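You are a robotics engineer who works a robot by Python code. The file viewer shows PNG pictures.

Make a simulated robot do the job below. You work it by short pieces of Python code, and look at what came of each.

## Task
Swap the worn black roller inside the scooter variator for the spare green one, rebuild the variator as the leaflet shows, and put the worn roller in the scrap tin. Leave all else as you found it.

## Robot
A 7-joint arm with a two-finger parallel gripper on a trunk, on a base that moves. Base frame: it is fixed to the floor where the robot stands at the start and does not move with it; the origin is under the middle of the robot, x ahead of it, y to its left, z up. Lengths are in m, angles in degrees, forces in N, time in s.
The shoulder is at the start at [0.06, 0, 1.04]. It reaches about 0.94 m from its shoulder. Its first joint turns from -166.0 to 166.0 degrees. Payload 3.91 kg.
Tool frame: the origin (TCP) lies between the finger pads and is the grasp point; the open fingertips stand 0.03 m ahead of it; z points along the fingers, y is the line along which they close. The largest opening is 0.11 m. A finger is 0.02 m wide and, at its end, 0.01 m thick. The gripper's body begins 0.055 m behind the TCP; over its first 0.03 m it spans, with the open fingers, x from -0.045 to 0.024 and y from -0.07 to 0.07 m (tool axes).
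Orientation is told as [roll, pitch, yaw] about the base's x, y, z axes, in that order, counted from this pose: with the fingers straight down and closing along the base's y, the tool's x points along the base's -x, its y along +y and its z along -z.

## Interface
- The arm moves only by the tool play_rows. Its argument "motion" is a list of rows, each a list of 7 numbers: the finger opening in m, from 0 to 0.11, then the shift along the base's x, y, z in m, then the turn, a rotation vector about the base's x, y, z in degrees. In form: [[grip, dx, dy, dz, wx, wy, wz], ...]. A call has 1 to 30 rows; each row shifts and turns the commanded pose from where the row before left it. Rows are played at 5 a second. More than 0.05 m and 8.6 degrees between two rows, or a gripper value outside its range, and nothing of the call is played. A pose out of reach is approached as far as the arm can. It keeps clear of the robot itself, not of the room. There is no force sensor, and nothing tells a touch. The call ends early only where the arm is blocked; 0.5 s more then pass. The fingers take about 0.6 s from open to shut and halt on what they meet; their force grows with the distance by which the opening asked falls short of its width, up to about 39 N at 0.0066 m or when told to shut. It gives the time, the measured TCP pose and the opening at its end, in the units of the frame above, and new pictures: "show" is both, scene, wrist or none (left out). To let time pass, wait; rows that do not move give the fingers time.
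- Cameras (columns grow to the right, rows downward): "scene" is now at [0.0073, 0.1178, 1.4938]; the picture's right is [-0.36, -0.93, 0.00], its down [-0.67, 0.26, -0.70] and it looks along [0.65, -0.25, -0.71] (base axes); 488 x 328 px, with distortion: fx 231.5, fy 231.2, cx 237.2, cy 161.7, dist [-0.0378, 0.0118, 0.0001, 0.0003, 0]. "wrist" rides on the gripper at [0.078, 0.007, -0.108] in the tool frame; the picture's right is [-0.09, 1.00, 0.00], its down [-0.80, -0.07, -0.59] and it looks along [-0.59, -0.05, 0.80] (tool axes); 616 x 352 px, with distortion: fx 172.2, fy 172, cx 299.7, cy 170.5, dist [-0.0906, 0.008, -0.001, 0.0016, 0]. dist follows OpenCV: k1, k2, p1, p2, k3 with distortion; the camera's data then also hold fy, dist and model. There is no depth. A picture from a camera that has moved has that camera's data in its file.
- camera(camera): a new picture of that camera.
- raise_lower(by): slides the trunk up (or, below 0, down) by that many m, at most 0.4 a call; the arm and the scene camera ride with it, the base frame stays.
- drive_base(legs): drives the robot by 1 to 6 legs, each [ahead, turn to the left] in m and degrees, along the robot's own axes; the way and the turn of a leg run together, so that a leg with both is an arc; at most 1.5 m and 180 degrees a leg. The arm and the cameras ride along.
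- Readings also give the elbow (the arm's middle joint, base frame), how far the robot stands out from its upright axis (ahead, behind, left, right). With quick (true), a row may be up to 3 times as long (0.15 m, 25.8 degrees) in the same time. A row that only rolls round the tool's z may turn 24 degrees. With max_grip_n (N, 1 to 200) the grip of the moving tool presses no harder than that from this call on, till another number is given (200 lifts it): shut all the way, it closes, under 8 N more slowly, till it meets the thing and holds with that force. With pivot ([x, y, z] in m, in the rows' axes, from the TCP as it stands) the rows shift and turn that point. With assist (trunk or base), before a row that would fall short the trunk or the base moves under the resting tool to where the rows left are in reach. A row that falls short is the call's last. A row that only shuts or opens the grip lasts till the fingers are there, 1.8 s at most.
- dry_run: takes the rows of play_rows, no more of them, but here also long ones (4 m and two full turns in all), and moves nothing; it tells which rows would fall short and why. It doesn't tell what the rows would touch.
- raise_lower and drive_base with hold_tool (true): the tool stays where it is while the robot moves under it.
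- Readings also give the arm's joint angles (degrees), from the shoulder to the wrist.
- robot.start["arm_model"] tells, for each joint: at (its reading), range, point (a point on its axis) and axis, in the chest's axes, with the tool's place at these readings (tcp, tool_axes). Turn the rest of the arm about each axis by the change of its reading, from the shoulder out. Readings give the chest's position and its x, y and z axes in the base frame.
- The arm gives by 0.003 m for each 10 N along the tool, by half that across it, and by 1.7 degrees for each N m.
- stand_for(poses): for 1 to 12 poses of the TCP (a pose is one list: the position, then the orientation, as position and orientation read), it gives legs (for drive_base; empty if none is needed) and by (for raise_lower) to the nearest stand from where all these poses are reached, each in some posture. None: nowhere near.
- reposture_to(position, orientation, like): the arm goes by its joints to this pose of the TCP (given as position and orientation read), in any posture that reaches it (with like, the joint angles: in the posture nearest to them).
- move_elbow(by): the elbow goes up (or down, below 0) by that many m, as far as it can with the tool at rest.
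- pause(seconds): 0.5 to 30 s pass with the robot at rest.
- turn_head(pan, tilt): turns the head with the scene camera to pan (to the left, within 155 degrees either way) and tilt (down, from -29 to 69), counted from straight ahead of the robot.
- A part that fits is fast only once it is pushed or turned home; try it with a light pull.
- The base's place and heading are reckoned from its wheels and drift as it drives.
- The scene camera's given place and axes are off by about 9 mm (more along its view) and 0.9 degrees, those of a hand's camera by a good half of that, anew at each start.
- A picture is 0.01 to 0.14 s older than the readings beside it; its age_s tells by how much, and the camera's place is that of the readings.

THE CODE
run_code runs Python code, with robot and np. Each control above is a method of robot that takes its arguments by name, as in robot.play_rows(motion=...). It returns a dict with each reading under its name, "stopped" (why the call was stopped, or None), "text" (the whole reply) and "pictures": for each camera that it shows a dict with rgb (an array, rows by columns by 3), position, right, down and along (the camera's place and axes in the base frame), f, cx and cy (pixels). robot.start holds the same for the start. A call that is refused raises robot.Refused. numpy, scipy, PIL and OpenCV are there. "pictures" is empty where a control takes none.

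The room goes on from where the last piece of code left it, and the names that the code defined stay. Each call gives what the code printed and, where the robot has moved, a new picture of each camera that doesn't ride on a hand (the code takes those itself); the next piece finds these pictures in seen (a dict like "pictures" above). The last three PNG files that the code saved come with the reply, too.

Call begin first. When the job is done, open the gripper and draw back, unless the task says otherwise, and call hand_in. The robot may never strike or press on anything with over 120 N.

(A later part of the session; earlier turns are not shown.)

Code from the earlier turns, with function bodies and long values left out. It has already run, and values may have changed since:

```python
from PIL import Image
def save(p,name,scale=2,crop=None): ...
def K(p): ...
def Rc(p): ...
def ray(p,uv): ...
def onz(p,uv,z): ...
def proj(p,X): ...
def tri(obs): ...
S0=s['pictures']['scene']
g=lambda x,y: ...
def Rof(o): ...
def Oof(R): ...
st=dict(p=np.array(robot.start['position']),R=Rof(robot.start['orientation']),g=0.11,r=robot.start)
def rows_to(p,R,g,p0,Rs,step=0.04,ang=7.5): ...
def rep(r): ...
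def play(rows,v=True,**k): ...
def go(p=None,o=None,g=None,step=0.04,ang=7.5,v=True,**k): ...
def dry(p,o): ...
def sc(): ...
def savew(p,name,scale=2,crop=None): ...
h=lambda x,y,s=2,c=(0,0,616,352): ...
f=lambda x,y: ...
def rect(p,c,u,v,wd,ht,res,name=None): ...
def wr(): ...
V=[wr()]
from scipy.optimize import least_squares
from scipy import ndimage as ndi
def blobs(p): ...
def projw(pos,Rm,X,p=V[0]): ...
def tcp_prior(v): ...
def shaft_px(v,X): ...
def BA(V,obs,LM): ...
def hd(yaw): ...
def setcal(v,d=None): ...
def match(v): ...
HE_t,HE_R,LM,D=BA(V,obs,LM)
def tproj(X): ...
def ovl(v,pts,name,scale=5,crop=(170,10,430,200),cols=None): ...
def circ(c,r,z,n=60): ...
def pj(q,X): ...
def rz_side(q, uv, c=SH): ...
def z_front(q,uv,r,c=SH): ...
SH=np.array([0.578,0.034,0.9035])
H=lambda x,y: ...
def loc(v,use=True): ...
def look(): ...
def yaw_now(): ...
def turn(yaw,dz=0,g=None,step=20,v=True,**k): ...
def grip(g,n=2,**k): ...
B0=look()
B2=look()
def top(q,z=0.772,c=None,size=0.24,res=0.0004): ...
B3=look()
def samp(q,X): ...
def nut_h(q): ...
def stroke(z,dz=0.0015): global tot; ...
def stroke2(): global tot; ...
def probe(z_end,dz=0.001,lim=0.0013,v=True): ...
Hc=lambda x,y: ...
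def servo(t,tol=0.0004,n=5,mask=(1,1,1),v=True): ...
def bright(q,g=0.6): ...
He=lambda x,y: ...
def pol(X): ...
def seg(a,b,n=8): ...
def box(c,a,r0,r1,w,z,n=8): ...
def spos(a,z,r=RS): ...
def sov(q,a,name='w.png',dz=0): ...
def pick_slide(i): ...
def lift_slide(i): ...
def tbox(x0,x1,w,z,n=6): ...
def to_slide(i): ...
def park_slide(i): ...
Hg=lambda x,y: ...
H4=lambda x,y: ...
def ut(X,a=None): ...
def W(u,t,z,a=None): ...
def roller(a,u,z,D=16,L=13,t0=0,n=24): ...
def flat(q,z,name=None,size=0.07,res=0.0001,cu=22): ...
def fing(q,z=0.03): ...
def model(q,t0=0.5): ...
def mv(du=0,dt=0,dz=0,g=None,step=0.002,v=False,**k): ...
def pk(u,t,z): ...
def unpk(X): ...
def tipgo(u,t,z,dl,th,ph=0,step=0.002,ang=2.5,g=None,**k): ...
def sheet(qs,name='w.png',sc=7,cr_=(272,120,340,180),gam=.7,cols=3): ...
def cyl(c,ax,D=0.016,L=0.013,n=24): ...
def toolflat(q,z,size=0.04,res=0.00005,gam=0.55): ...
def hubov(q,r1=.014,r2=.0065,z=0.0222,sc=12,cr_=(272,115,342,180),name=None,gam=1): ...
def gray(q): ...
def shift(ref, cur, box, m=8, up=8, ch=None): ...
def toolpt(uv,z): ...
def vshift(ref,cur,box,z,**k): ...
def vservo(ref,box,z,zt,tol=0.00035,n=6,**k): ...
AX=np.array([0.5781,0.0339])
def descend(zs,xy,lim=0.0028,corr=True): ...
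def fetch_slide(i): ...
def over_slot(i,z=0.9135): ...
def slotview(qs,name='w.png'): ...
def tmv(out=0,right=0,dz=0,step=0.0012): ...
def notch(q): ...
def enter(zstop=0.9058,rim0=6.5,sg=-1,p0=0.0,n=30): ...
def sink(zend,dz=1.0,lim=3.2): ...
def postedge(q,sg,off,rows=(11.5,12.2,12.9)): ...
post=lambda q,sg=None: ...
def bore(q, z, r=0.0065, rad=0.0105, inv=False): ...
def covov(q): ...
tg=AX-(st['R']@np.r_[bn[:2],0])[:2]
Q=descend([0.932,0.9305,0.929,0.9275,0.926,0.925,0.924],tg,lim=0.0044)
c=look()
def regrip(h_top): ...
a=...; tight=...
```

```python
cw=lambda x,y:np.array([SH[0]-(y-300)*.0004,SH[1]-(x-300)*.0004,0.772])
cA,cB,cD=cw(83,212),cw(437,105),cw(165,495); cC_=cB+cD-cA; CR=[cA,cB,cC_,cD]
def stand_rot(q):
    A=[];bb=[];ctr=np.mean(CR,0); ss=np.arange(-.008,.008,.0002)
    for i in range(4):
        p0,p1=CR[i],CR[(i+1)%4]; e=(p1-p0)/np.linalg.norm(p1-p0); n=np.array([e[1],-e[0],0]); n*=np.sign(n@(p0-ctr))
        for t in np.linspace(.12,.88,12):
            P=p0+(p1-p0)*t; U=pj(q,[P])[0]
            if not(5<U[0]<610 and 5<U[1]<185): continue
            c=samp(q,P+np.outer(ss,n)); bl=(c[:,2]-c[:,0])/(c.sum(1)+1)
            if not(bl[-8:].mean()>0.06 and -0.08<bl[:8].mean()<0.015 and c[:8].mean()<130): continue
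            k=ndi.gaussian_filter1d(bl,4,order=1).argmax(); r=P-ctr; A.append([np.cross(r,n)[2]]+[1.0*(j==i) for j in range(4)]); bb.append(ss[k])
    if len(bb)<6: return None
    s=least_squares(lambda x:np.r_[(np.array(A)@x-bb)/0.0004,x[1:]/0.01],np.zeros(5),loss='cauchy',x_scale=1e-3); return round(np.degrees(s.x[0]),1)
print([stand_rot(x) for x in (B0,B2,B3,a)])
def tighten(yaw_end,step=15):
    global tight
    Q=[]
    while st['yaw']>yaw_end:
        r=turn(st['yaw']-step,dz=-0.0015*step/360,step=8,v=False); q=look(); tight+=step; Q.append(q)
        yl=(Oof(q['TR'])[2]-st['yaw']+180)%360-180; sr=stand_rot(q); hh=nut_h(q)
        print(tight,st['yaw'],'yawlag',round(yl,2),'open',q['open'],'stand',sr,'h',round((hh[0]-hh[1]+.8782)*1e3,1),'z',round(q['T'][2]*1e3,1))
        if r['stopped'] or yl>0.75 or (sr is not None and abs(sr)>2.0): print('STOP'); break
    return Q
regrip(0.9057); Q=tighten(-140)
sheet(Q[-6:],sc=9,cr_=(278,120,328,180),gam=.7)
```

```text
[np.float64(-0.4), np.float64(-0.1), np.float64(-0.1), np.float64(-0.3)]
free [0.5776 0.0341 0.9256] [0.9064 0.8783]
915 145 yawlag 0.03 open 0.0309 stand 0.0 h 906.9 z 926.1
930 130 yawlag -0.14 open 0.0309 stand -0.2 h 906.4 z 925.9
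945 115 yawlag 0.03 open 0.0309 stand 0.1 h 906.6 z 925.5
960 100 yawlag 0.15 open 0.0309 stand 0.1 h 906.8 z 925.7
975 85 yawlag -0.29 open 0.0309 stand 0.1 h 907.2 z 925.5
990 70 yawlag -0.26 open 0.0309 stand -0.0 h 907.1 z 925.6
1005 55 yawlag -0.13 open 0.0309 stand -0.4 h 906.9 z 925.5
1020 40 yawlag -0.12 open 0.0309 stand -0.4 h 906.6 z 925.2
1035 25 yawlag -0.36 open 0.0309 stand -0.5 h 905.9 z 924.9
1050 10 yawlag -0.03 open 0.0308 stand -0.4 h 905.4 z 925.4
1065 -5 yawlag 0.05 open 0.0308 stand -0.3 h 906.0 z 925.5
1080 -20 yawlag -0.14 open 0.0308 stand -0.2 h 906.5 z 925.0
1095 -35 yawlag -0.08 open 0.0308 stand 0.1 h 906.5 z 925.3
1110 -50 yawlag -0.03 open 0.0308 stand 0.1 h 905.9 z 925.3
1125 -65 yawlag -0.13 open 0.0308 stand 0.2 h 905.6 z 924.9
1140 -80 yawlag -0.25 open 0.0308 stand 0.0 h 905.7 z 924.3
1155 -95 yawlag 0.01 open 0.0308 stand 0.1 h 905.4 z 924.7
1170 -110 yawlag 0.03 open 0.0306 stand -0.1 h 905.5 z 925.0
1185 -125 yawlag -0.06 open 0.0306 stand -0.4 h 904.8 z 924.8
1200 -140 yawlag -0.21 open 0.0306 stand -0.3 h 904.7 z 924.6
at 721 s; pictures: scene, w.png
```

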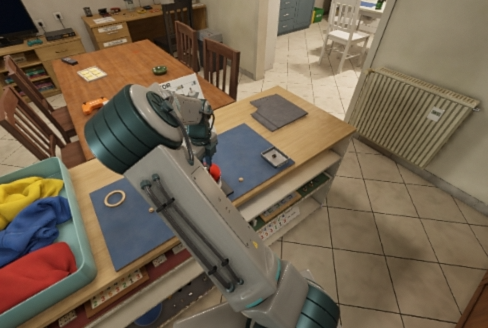

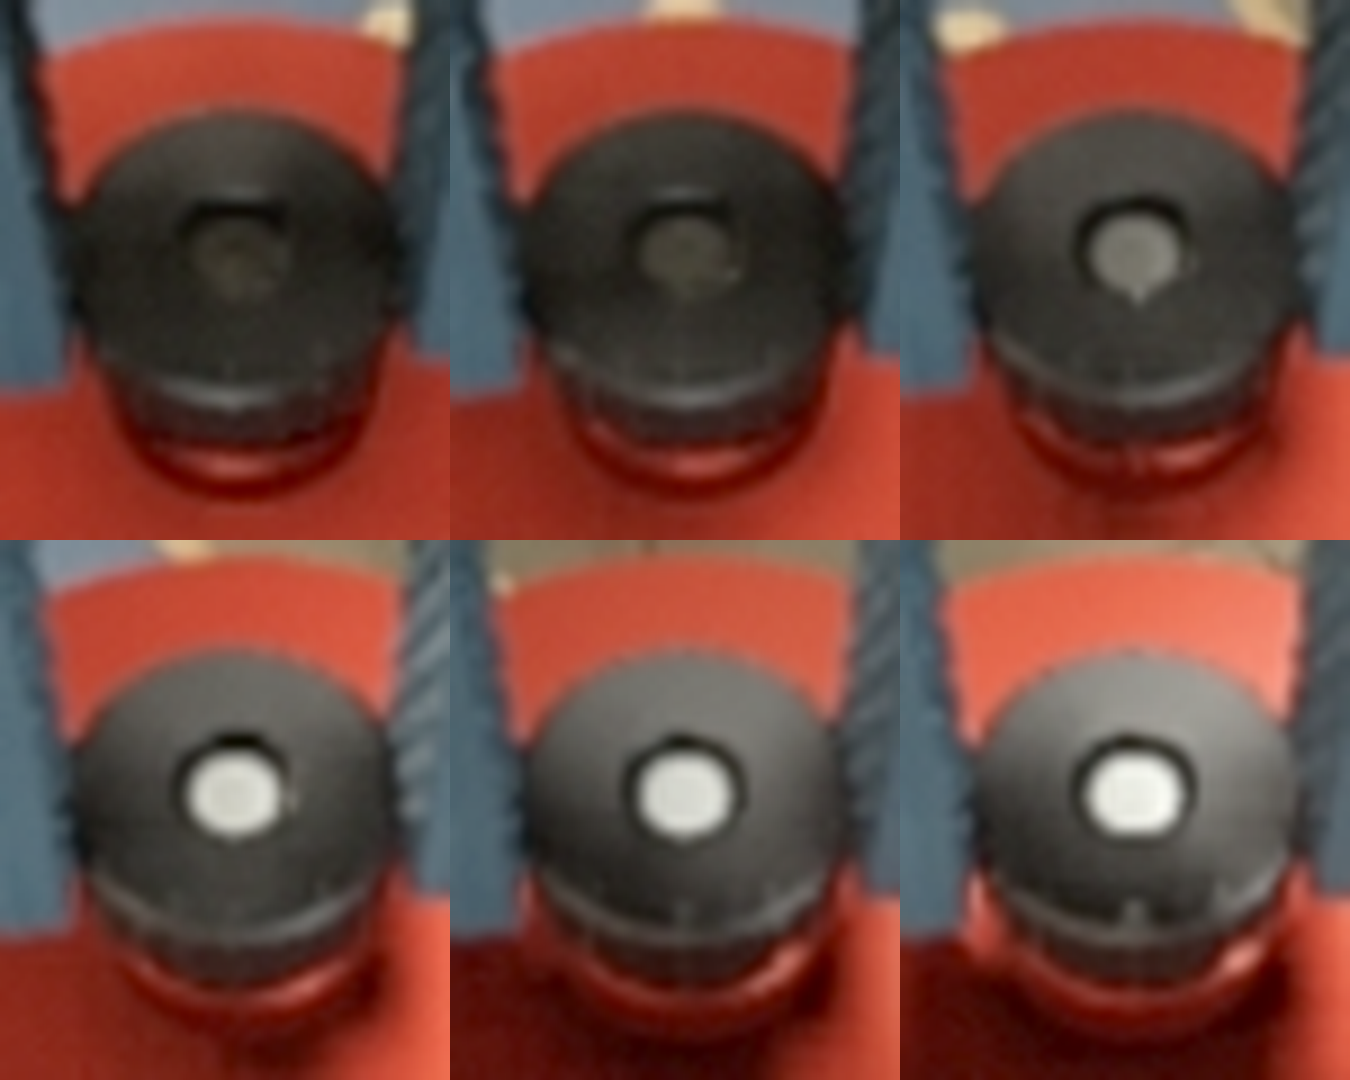

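```python
regrip(0.9045); Q=tighten(-140,10)
sheet(Q[-6:],sc=9,cr_=(278,120,328,180),gam=.7)
```

```text
free [0.5781 0.0335 0.9253] [0.9051 0.878 ]
1210 150 yawlag 0.03 open 0.0291 stand -0.1 h 905.4 z 925.5
1220 140 yawlag 0.14 open 0.0291 stand 0.2 h 905.3 z 925.5
1230 130 yawlag -0.01 open 0.0291 stand 0.2 h 905.2 z 925.3
1240 120 yawlag 0.25 open 0.0291 stand 0.1 h 905.3 z 925.2
1250 110 yawlag 0.07 open 0.0291 stand 0.4 h 905.5 z 925.1
1260 100 yawlag -0.08 open 0.0291 stand 0.2 h 905.7 z 925.0
1270 90 yawlag 0.08 open 0.0291 stand 0.1 h 905.8 z 924.7
1280 80 yawlag 0.1 open 0.0291 stand 0.1 h 905.8 z 924.8
1290 70 yawlag 0.08 open 0.0291 stand -0.1 h 905.8 z 924.6
1300 60 yawlag -0.01 open 0.0291 stand -0.6 h 905.9 z 924.5
1310 50 yawlag -0.09 open 0.0291 stand -0.5 h 905.9 z 924.5
1320 40 yawlag 0.01 open 0.0291 stand -0.4 h 905.3 z 924.3
1330 30 yawlag -0.06 open 0.0291 stand -0.8 h 904.6 z 924.4
1340 20 yawlag 0.18 open 0.0291 stand -0.3 h 903.6 z 924.2
1350 10 yawlag 0.09 open 0.0291 stand -0.4 h 903.6 z 924.2
1360 0 yawlag -0.05 open 0.0291 stand -0.4 h 904.5 z 924.2
1370 -10 yawlag 0.24 open 0.0291 stand -0.1 h 905.1 z 924.0
1380 -20 yawlag 0.27 open 0.0291 stand -0.1 h 905.9 z 924.4
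1390 -30 yawlag 0.36 open 0.0291 stand 0.1 h 905.4 z 924.1
1400 -40 yawlag 0.4 open 0.0291 stand -0.1 h 905.2 z 924.4
1410 -50 yawlag 0.21 open 0.0291 stand 0.1 h 905.1 z 924.2
1420 -60 yawlag 0.56 open 0.0291 stand 0.4 h 904.8 z 923.9
1430 -70 yawlag 0.3 open 0.0291 stand 0.3 h 904.6 z 923.9
1440 -80 yawlag 0.83 open 0.0291 stand 0.1 h 904.6 z 923.9
STOP
at 745 s; pictures: scene, w.png
```

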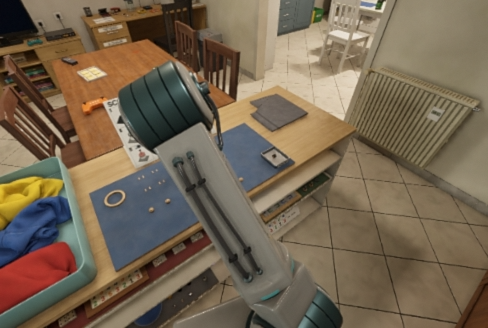

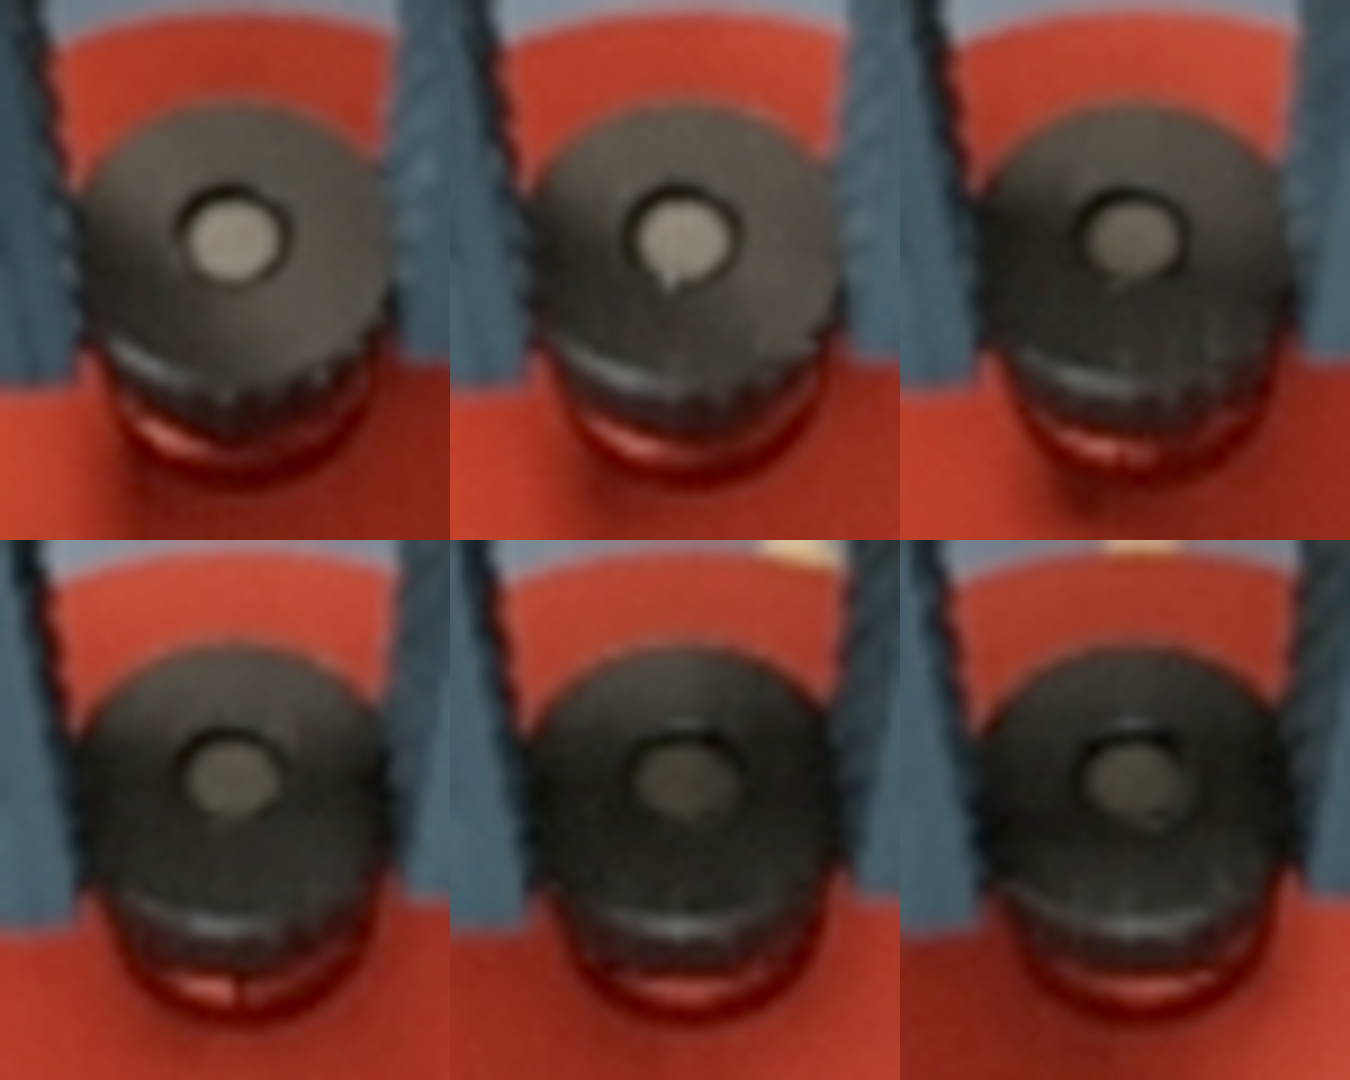

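```python
Q=[]
for k in range(8):
    r=turn(st['yaw']-4,step=4,v=False); q=look(); tight+=4; Q.append(q)
    yl=(Oof(q['TR'])[2]-st['yaw']+180)%360-180; sr=stand_rot(q); hh=nut_h(q)
    print(tight,st['yaw'],'yawlag',round(yl,2),'open',q['open'],'stand',sr,'h',round((hh[0]-hh[1]+.8782)*1e3,1),'z',round(q['T'][2]*1e3,1),r['stopped'])
    if r['stopped'] or yl>1.7 or abs(sr or 0)>1.5 or abs(q['open']-0.0291)>0.0009: break
sheet(Q[-6:],sc=9,cr_=(278,120,328,180),gam=.6)
```

```text
1444 -84 yawlag 0.61 open 0.0291 stand 0.2 h 904.6 z 924.2 None
1448 -88 yawlag 0.48 open 0.0291 stand 0.2 h 904.4 z 924.3 None
1452 -92 yawlag 0.61 open 0.0291 stand 0.1 h 904.5 z 924.3 None
1456 -96 yawlag 0.6 open 0.0291 stand 0.2 h 904.4 z 924.1 None
1460 -100 yawlag 0.35 open 0.0291 stand 0.3 h 904.4 z 924.6 None
1464 -104 yawlag 0.74 open 0.0291 stand 0.2 h 904.4 z 924.1 None
1468 -108 yawlag 0.86 open 0.0291 stand 0.1 h 904.4 z 924.0 None
1472 -112 yawlag 0.85 open 0.0291 stand -0.3 h 904.5 z 924.3 None
at 749 s; pictures: scene, w.png
```

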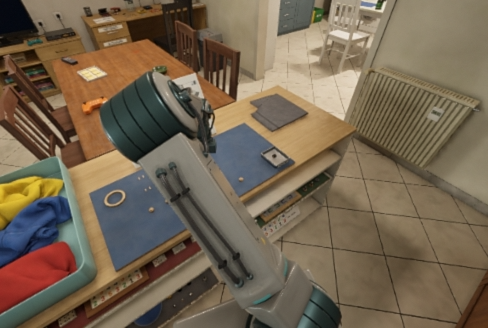

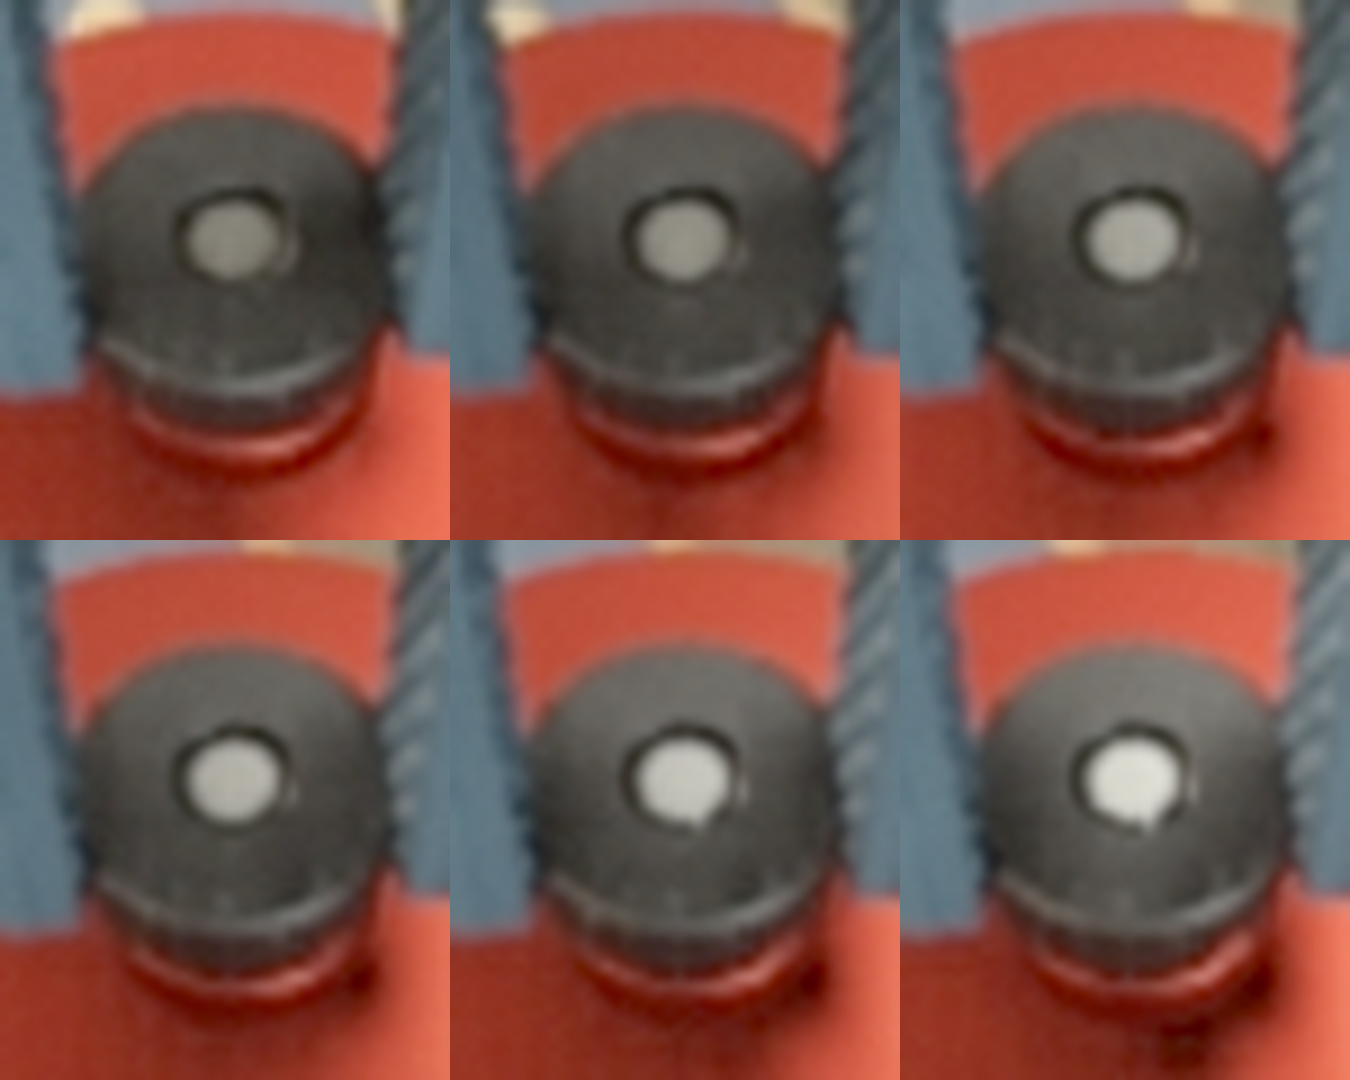

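```python
for k in range(7):
    r=turn(st['yaw']-4,step=4,v=False); q=look(); tight+=4; Q.append(q)
    yl=(Oof(q['TR'])[2]-st['yaw']+180)%360-180; sr=stand_rot(q); hh=nut_h(q)
    print(tight,st['yaw'],'yawlag',round(yl,2),'open',q['open'],'stand',sr,'h',round((hh[0]-hh[1]+.8782)*1e3,1),'z',round(q['T'][2]*1e3,1),r['stopped'])
    if r['stopped'] or yl>1.7 or abs(sr or 0)>1.5: break
def knurl(q,zt=0.0204):
    a=np.radians(np.arange(-70,70,0.25)); im=q['rgb'].astype('f4').mean(2); rows=[]
    for r,z in [(r,zt) for r in np.linspace(.011,.0155,10)]+[(.0158,zt+d) for d in np.linspace(.0005,.008,14)]:
        U=tproj(np.c_[r*np.cos(a),-r*np.sin(a),np.full(len(a),z)]); p=ndi.map_coordinates(im,[U[:,1],U[:,0]],order=3); rows.append(np.log(p+10)-ndi.gaussian_filter1d(np.log(p+10),30))
    return np.repeat(np.array(rows),2,0)
im=np.vstack([np.vstack([knurl(x),np.full((3,560),-1.)]) for x in Q]); Image.fromarray(np.clip(128+im*600,0,255).astype('u1')).resize((1120,int(im.shape[0]*1.5))).save('w.png')
```

```text
1476 -116 yawlag 0.72 open 0.0291 stand -0.4 h 904.2 z 924.4 None
1480 -120 yawlag 0.88 open 0.0291 stand -0.3 h 904.0 z 924.0 None
1484 -124 yawlag 0.85 open 0.0291 stand -0.4 h 904.0 z 924.1 None
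1488 -128 yawlag 1.02 open 0.0291 stand -0.5 h 904.0 z 923.9 None
1492 -132 yawlag 0.55 open 0.0291 stand -0.3 h 903.8 z 924.1 None
1496 -136 yawlag 0.69 open 0.0291 stand -0.3 h 904.1 z 923.7 None
1500 -140 yawlag 0.68 open 0.0291 stand -0.5 h 903.9 z 923.8 None
at 753 s; pictures: scene, w.png
```

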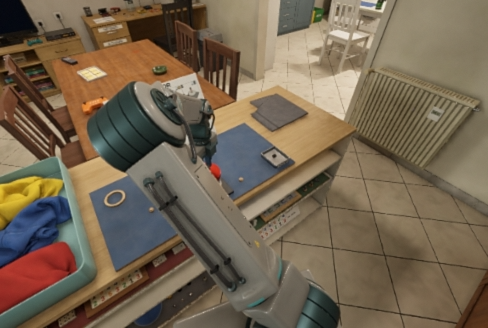

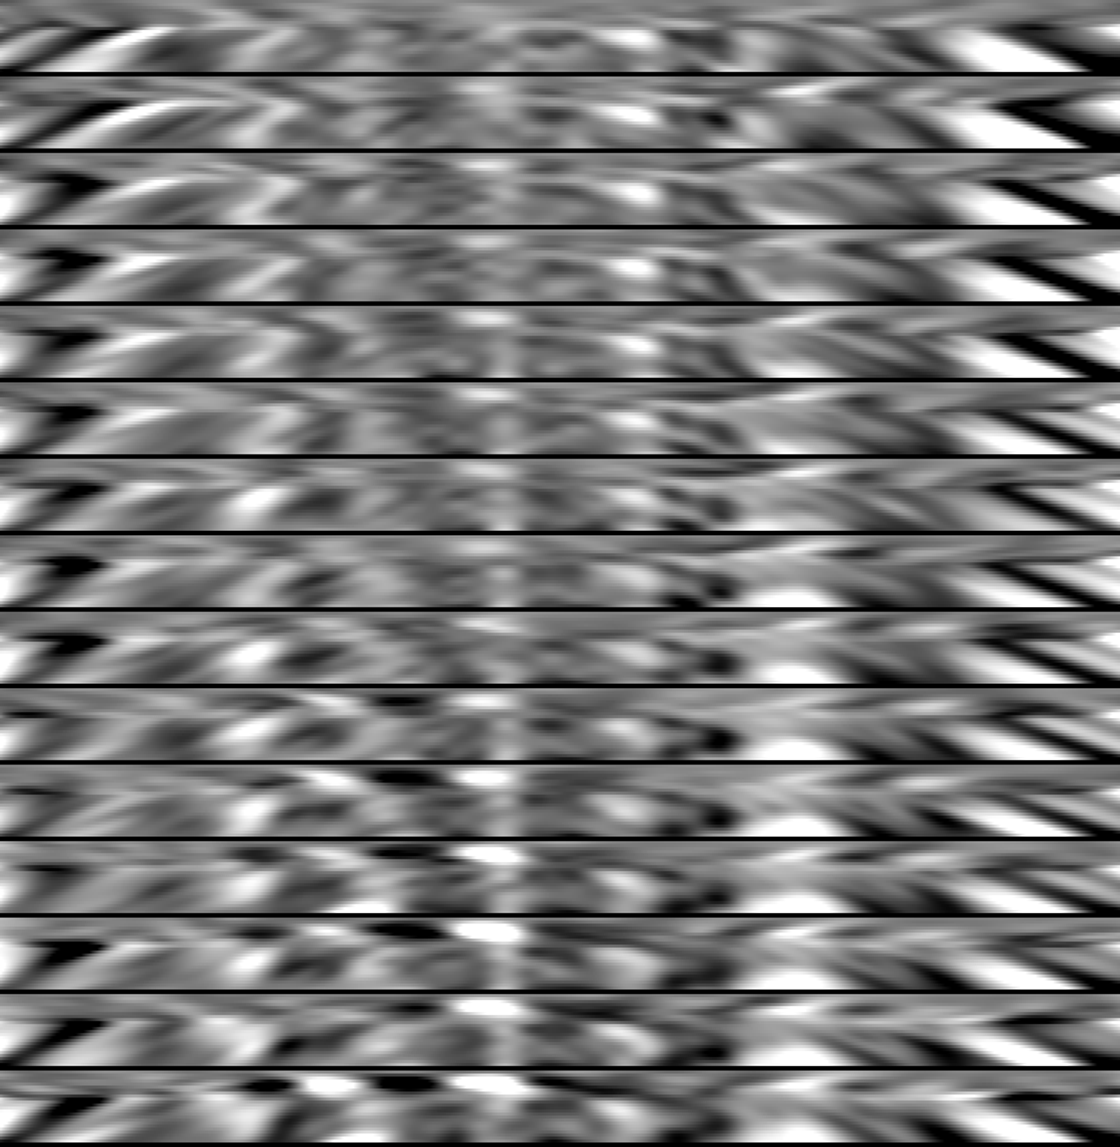

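```python
grip(0.05,1,v=False); q=look(); print('free at -140',nut_h(q),'orig',nut_h(B0)); FREE1=q
turn(110,step=24,v=False); q=servo([*AX,0.9232],n=3,tol=0.0005,v=False); print(q['T']); grip(0.0,2,v=False)
Q=[look()]; print('lag0',(Oof(Q[0]['TR'])[2]-st['yaw']+180)%360-180)
for k in range(12):
    r=turn(st['yaw']-4,step=4,v=False); q=look(); tight+=4; Q.append(q)
    yl=(Oof(q['TR'])[2]-st['yaw']+180)%360-180; sr=stand_rot(q); hh=nut_h(q)
    print(tight,st['yaw'],'yawlag',round(yl,2),'open',q['open'],'stand',sr,'h',round((hh[0]-hh[1]+.8782)*1e3,1),'z',round(q['T'][2]*1e3,1),r['stopped'])
    if r['stopped'] or yl>1.7 or abs(sr or 0)>1.5: break
im=np.vstack([np.vstack([knurl(x,0.0198),np.full((3,560),-1.)]) for x in Q]); Image.fromarray(np.clip(128+im*600,0,255).astype('u1')).resize((1120,int(im.shape[0]*1.5))).save('w.png')
```

```text
free at -140 [0.9032 0.8776] orig [0.9042 0.878 ]
[0.5777 0.0339 0.9234]
lag0 0.12936649583087956
1504 106 yawlag 0.42 open 0.0313 stand 0.1 h 904.9 z 923.7 None
1508 102 yawlag 0.32 open 0.0312 stand -0.1 h 904.9 z 923.5 None
1512 98 yawlag 0.38 open 0.0308 stand 0.0 h 905.1 z 923.9 None
1516 94 yawlag -0.06 open 0.0304 stand 0.3 h 905.1 z 923.8 None
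1520 90 yawlag -0.02 open 0.0298 stand -0.1 h 905.3 z 923.8 None
1524 86 yawlag 0.18 open 0.0292 stand 0.2 h 905.2 z 923.9 None
1528 82 yawlag 0.77 open 0.0293 stand -0.1 h 905.3 z 924.0 None
1532 78 yawlag 1.04 open 0.0292 stand -0.3 h 905.5 z 923.9 None
1536 74 yawlag 0.79 open 0.03 stand -0.2 h 905.3 z 924.1 None
1540 70 yawlag 1.06 open 0.0303 stand -0.3 h 905.5 z 924.3 None
1544 66 yawlag 0.69 open 0.0309 stand -0.5 h 905.2 z 923.9 None
1548 62 yawlag 0.54 open 0.031 stand -0.8 h 905.5 z 922.9 None
at 767 s; pictures: scene, w.png
```

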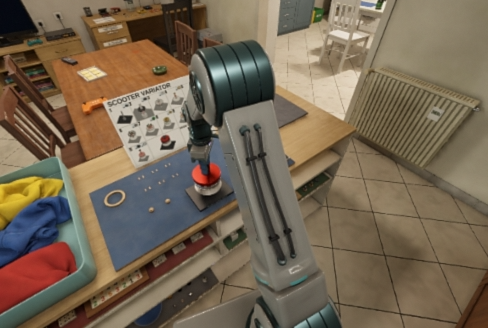

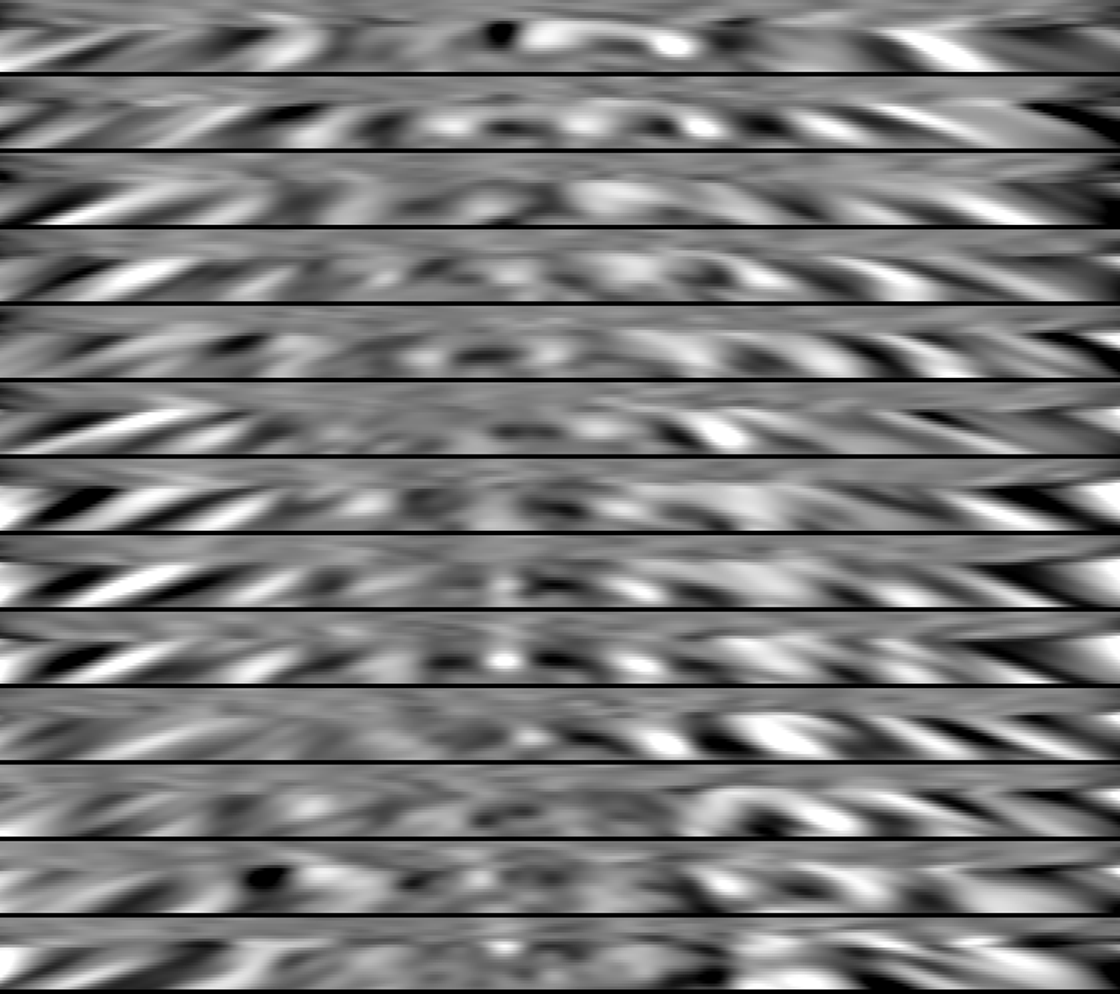

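```python
grip(0.06,2,v=False); go(st['p']+[0,0,0.045],step=0.01,v=False); grip(0.11,1,v=False); turn(80,v=False)
go([0.57,0.0,0.99],[0,-25,80],v=False)
go(np.array([SH[0],SH[1],0.928])-0.025*hd(80),[0,-55,80],step=0.02); Z1=look(); print(st['r']['joint angles'])
go([0.57,0.0,0.99],[0,-25,80],step=0.02,v=False); go([SH[0],SH[1],0.97],[0,0,80],v=False); turn(15,v=False); Z2=look(); print(stand_rot(Z2),st['r']['joint angles'])
o=setcal(V[12],D[12])
def side(q):
    c=q['position']-SH; c[2]=0; c/=np.linalg.norm(c)
    return rect(bright(q,.75),[SH[0],SH[1],0.868],np.cross([0,0,1.],c),[0,0,-1],0.112,0.1,0.00016)
Image.fromarray(np.hstack([side(o),side(Z1)])).save('w.png'); savew(Z2,'w2.png',2)
```

```text
t 773.5 pos [0.5725, 0.0096, 0.9339] ori [0.0, -55.3, 80.3] open 0.1101 stopped None
[35.7, 41.8, 23.9, 104.1, 49.0, 56.5, -131.9]
-0.2 [-14.0, 28.8, -13.9, 97.6, 8.2, 54.6, -17.8]
at 777 s; pictures: scene, w.png, w2.png
```

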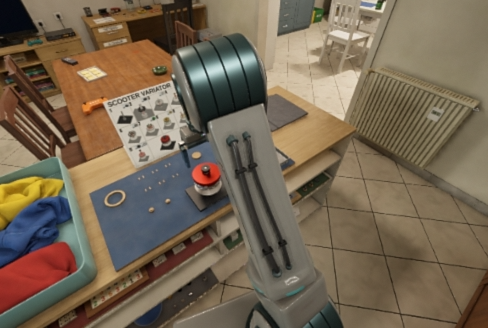

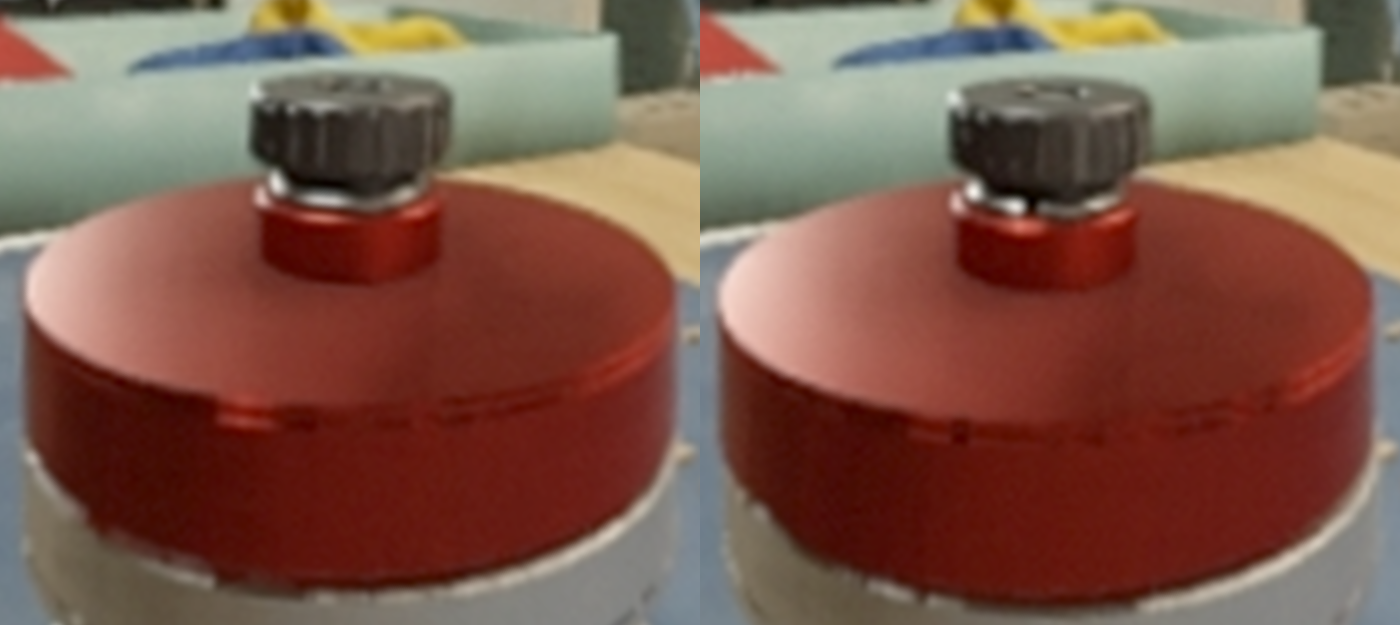

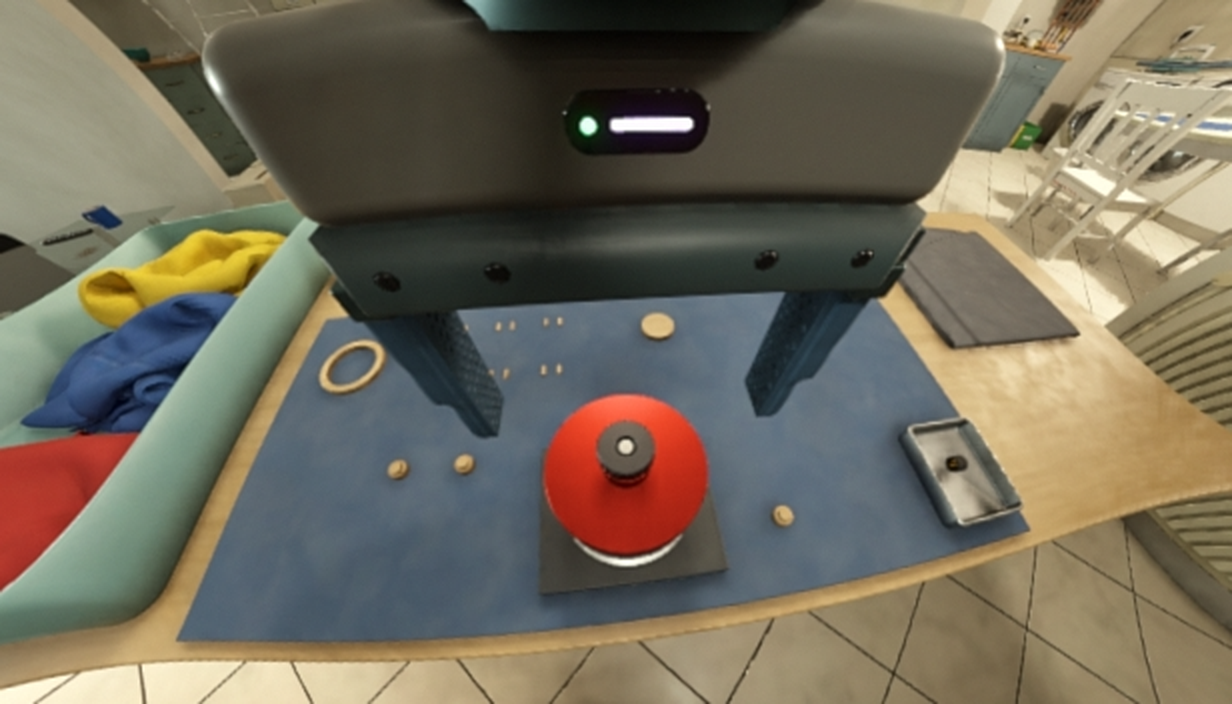

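```python
go([0.52,0.0,1.08],[0,0,10],g=0.11,v=False); go([0.30,-0.21,1.075],[0,0,0]); robot.pause(seconds=1)
S1=sc()
a=Image.fromarray(S0['rgb']).crop((60,60,340,290)).resize((700,575),Image.LANCZOS); b=Image.fromarray(S1['rgb']).crop((60,60,340,290)).resize((700,575),Image.LANCZOS)
Image.fromarray(np.hstack([np.array(a),np.array(b)])).save('w.png')
```

```text
t 780.7 pos [0.2993, -0.2096, 1.0805] ori [0.2, -0.1, 0.2] open 0.1101 stopped None
at 782 s; pictures: scene, w.png
```

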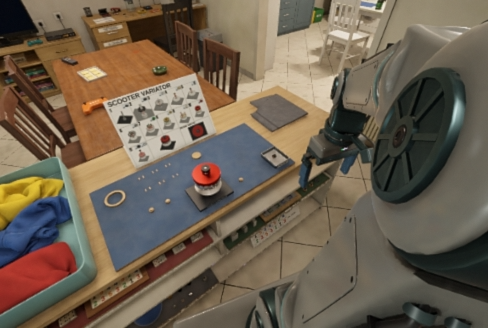

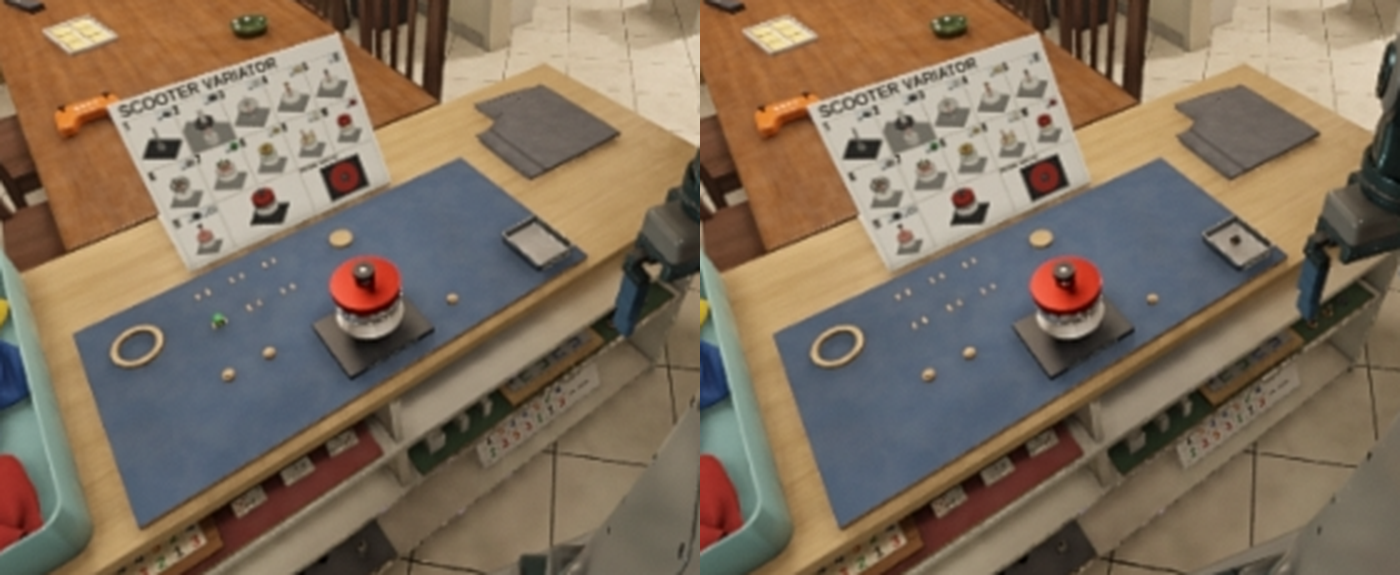

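```python
from PIL import Image
for c in ("scene","wrist"):
    r = robot.camera(camera=c)
    p = r["pictures"][c]
    im = Image.fromarray(np.asarray(p["rgb"]).astype(np.uint8))
    im = im.resize((im.width*2, im.height*2), Image.LANCZOS)
    im.save(f"final_{c}.png")
print(r["text"])
```

```text
taken
at 782 s; pictures: final_scene.png, final_wrist.png
```

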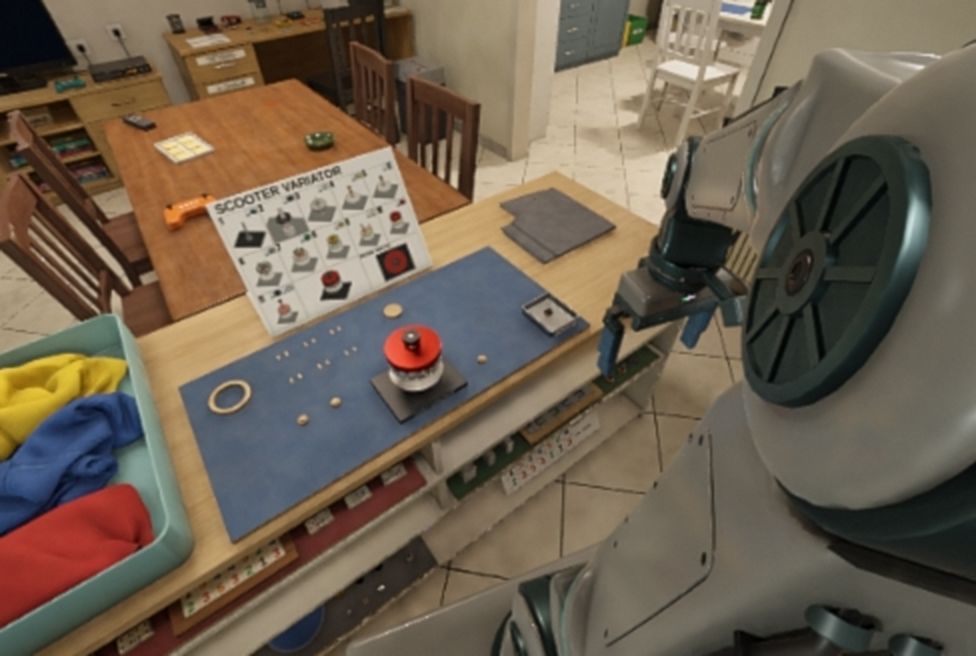

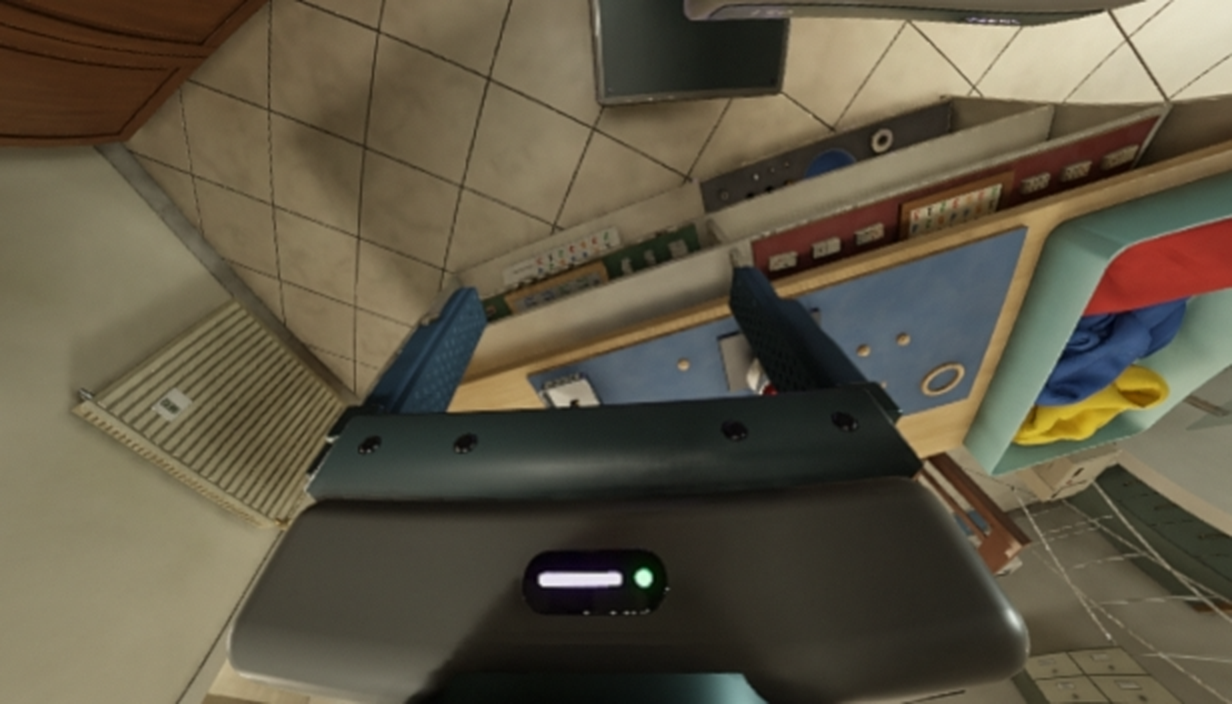

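Request:
hand_in()

```text
Handed in.
```

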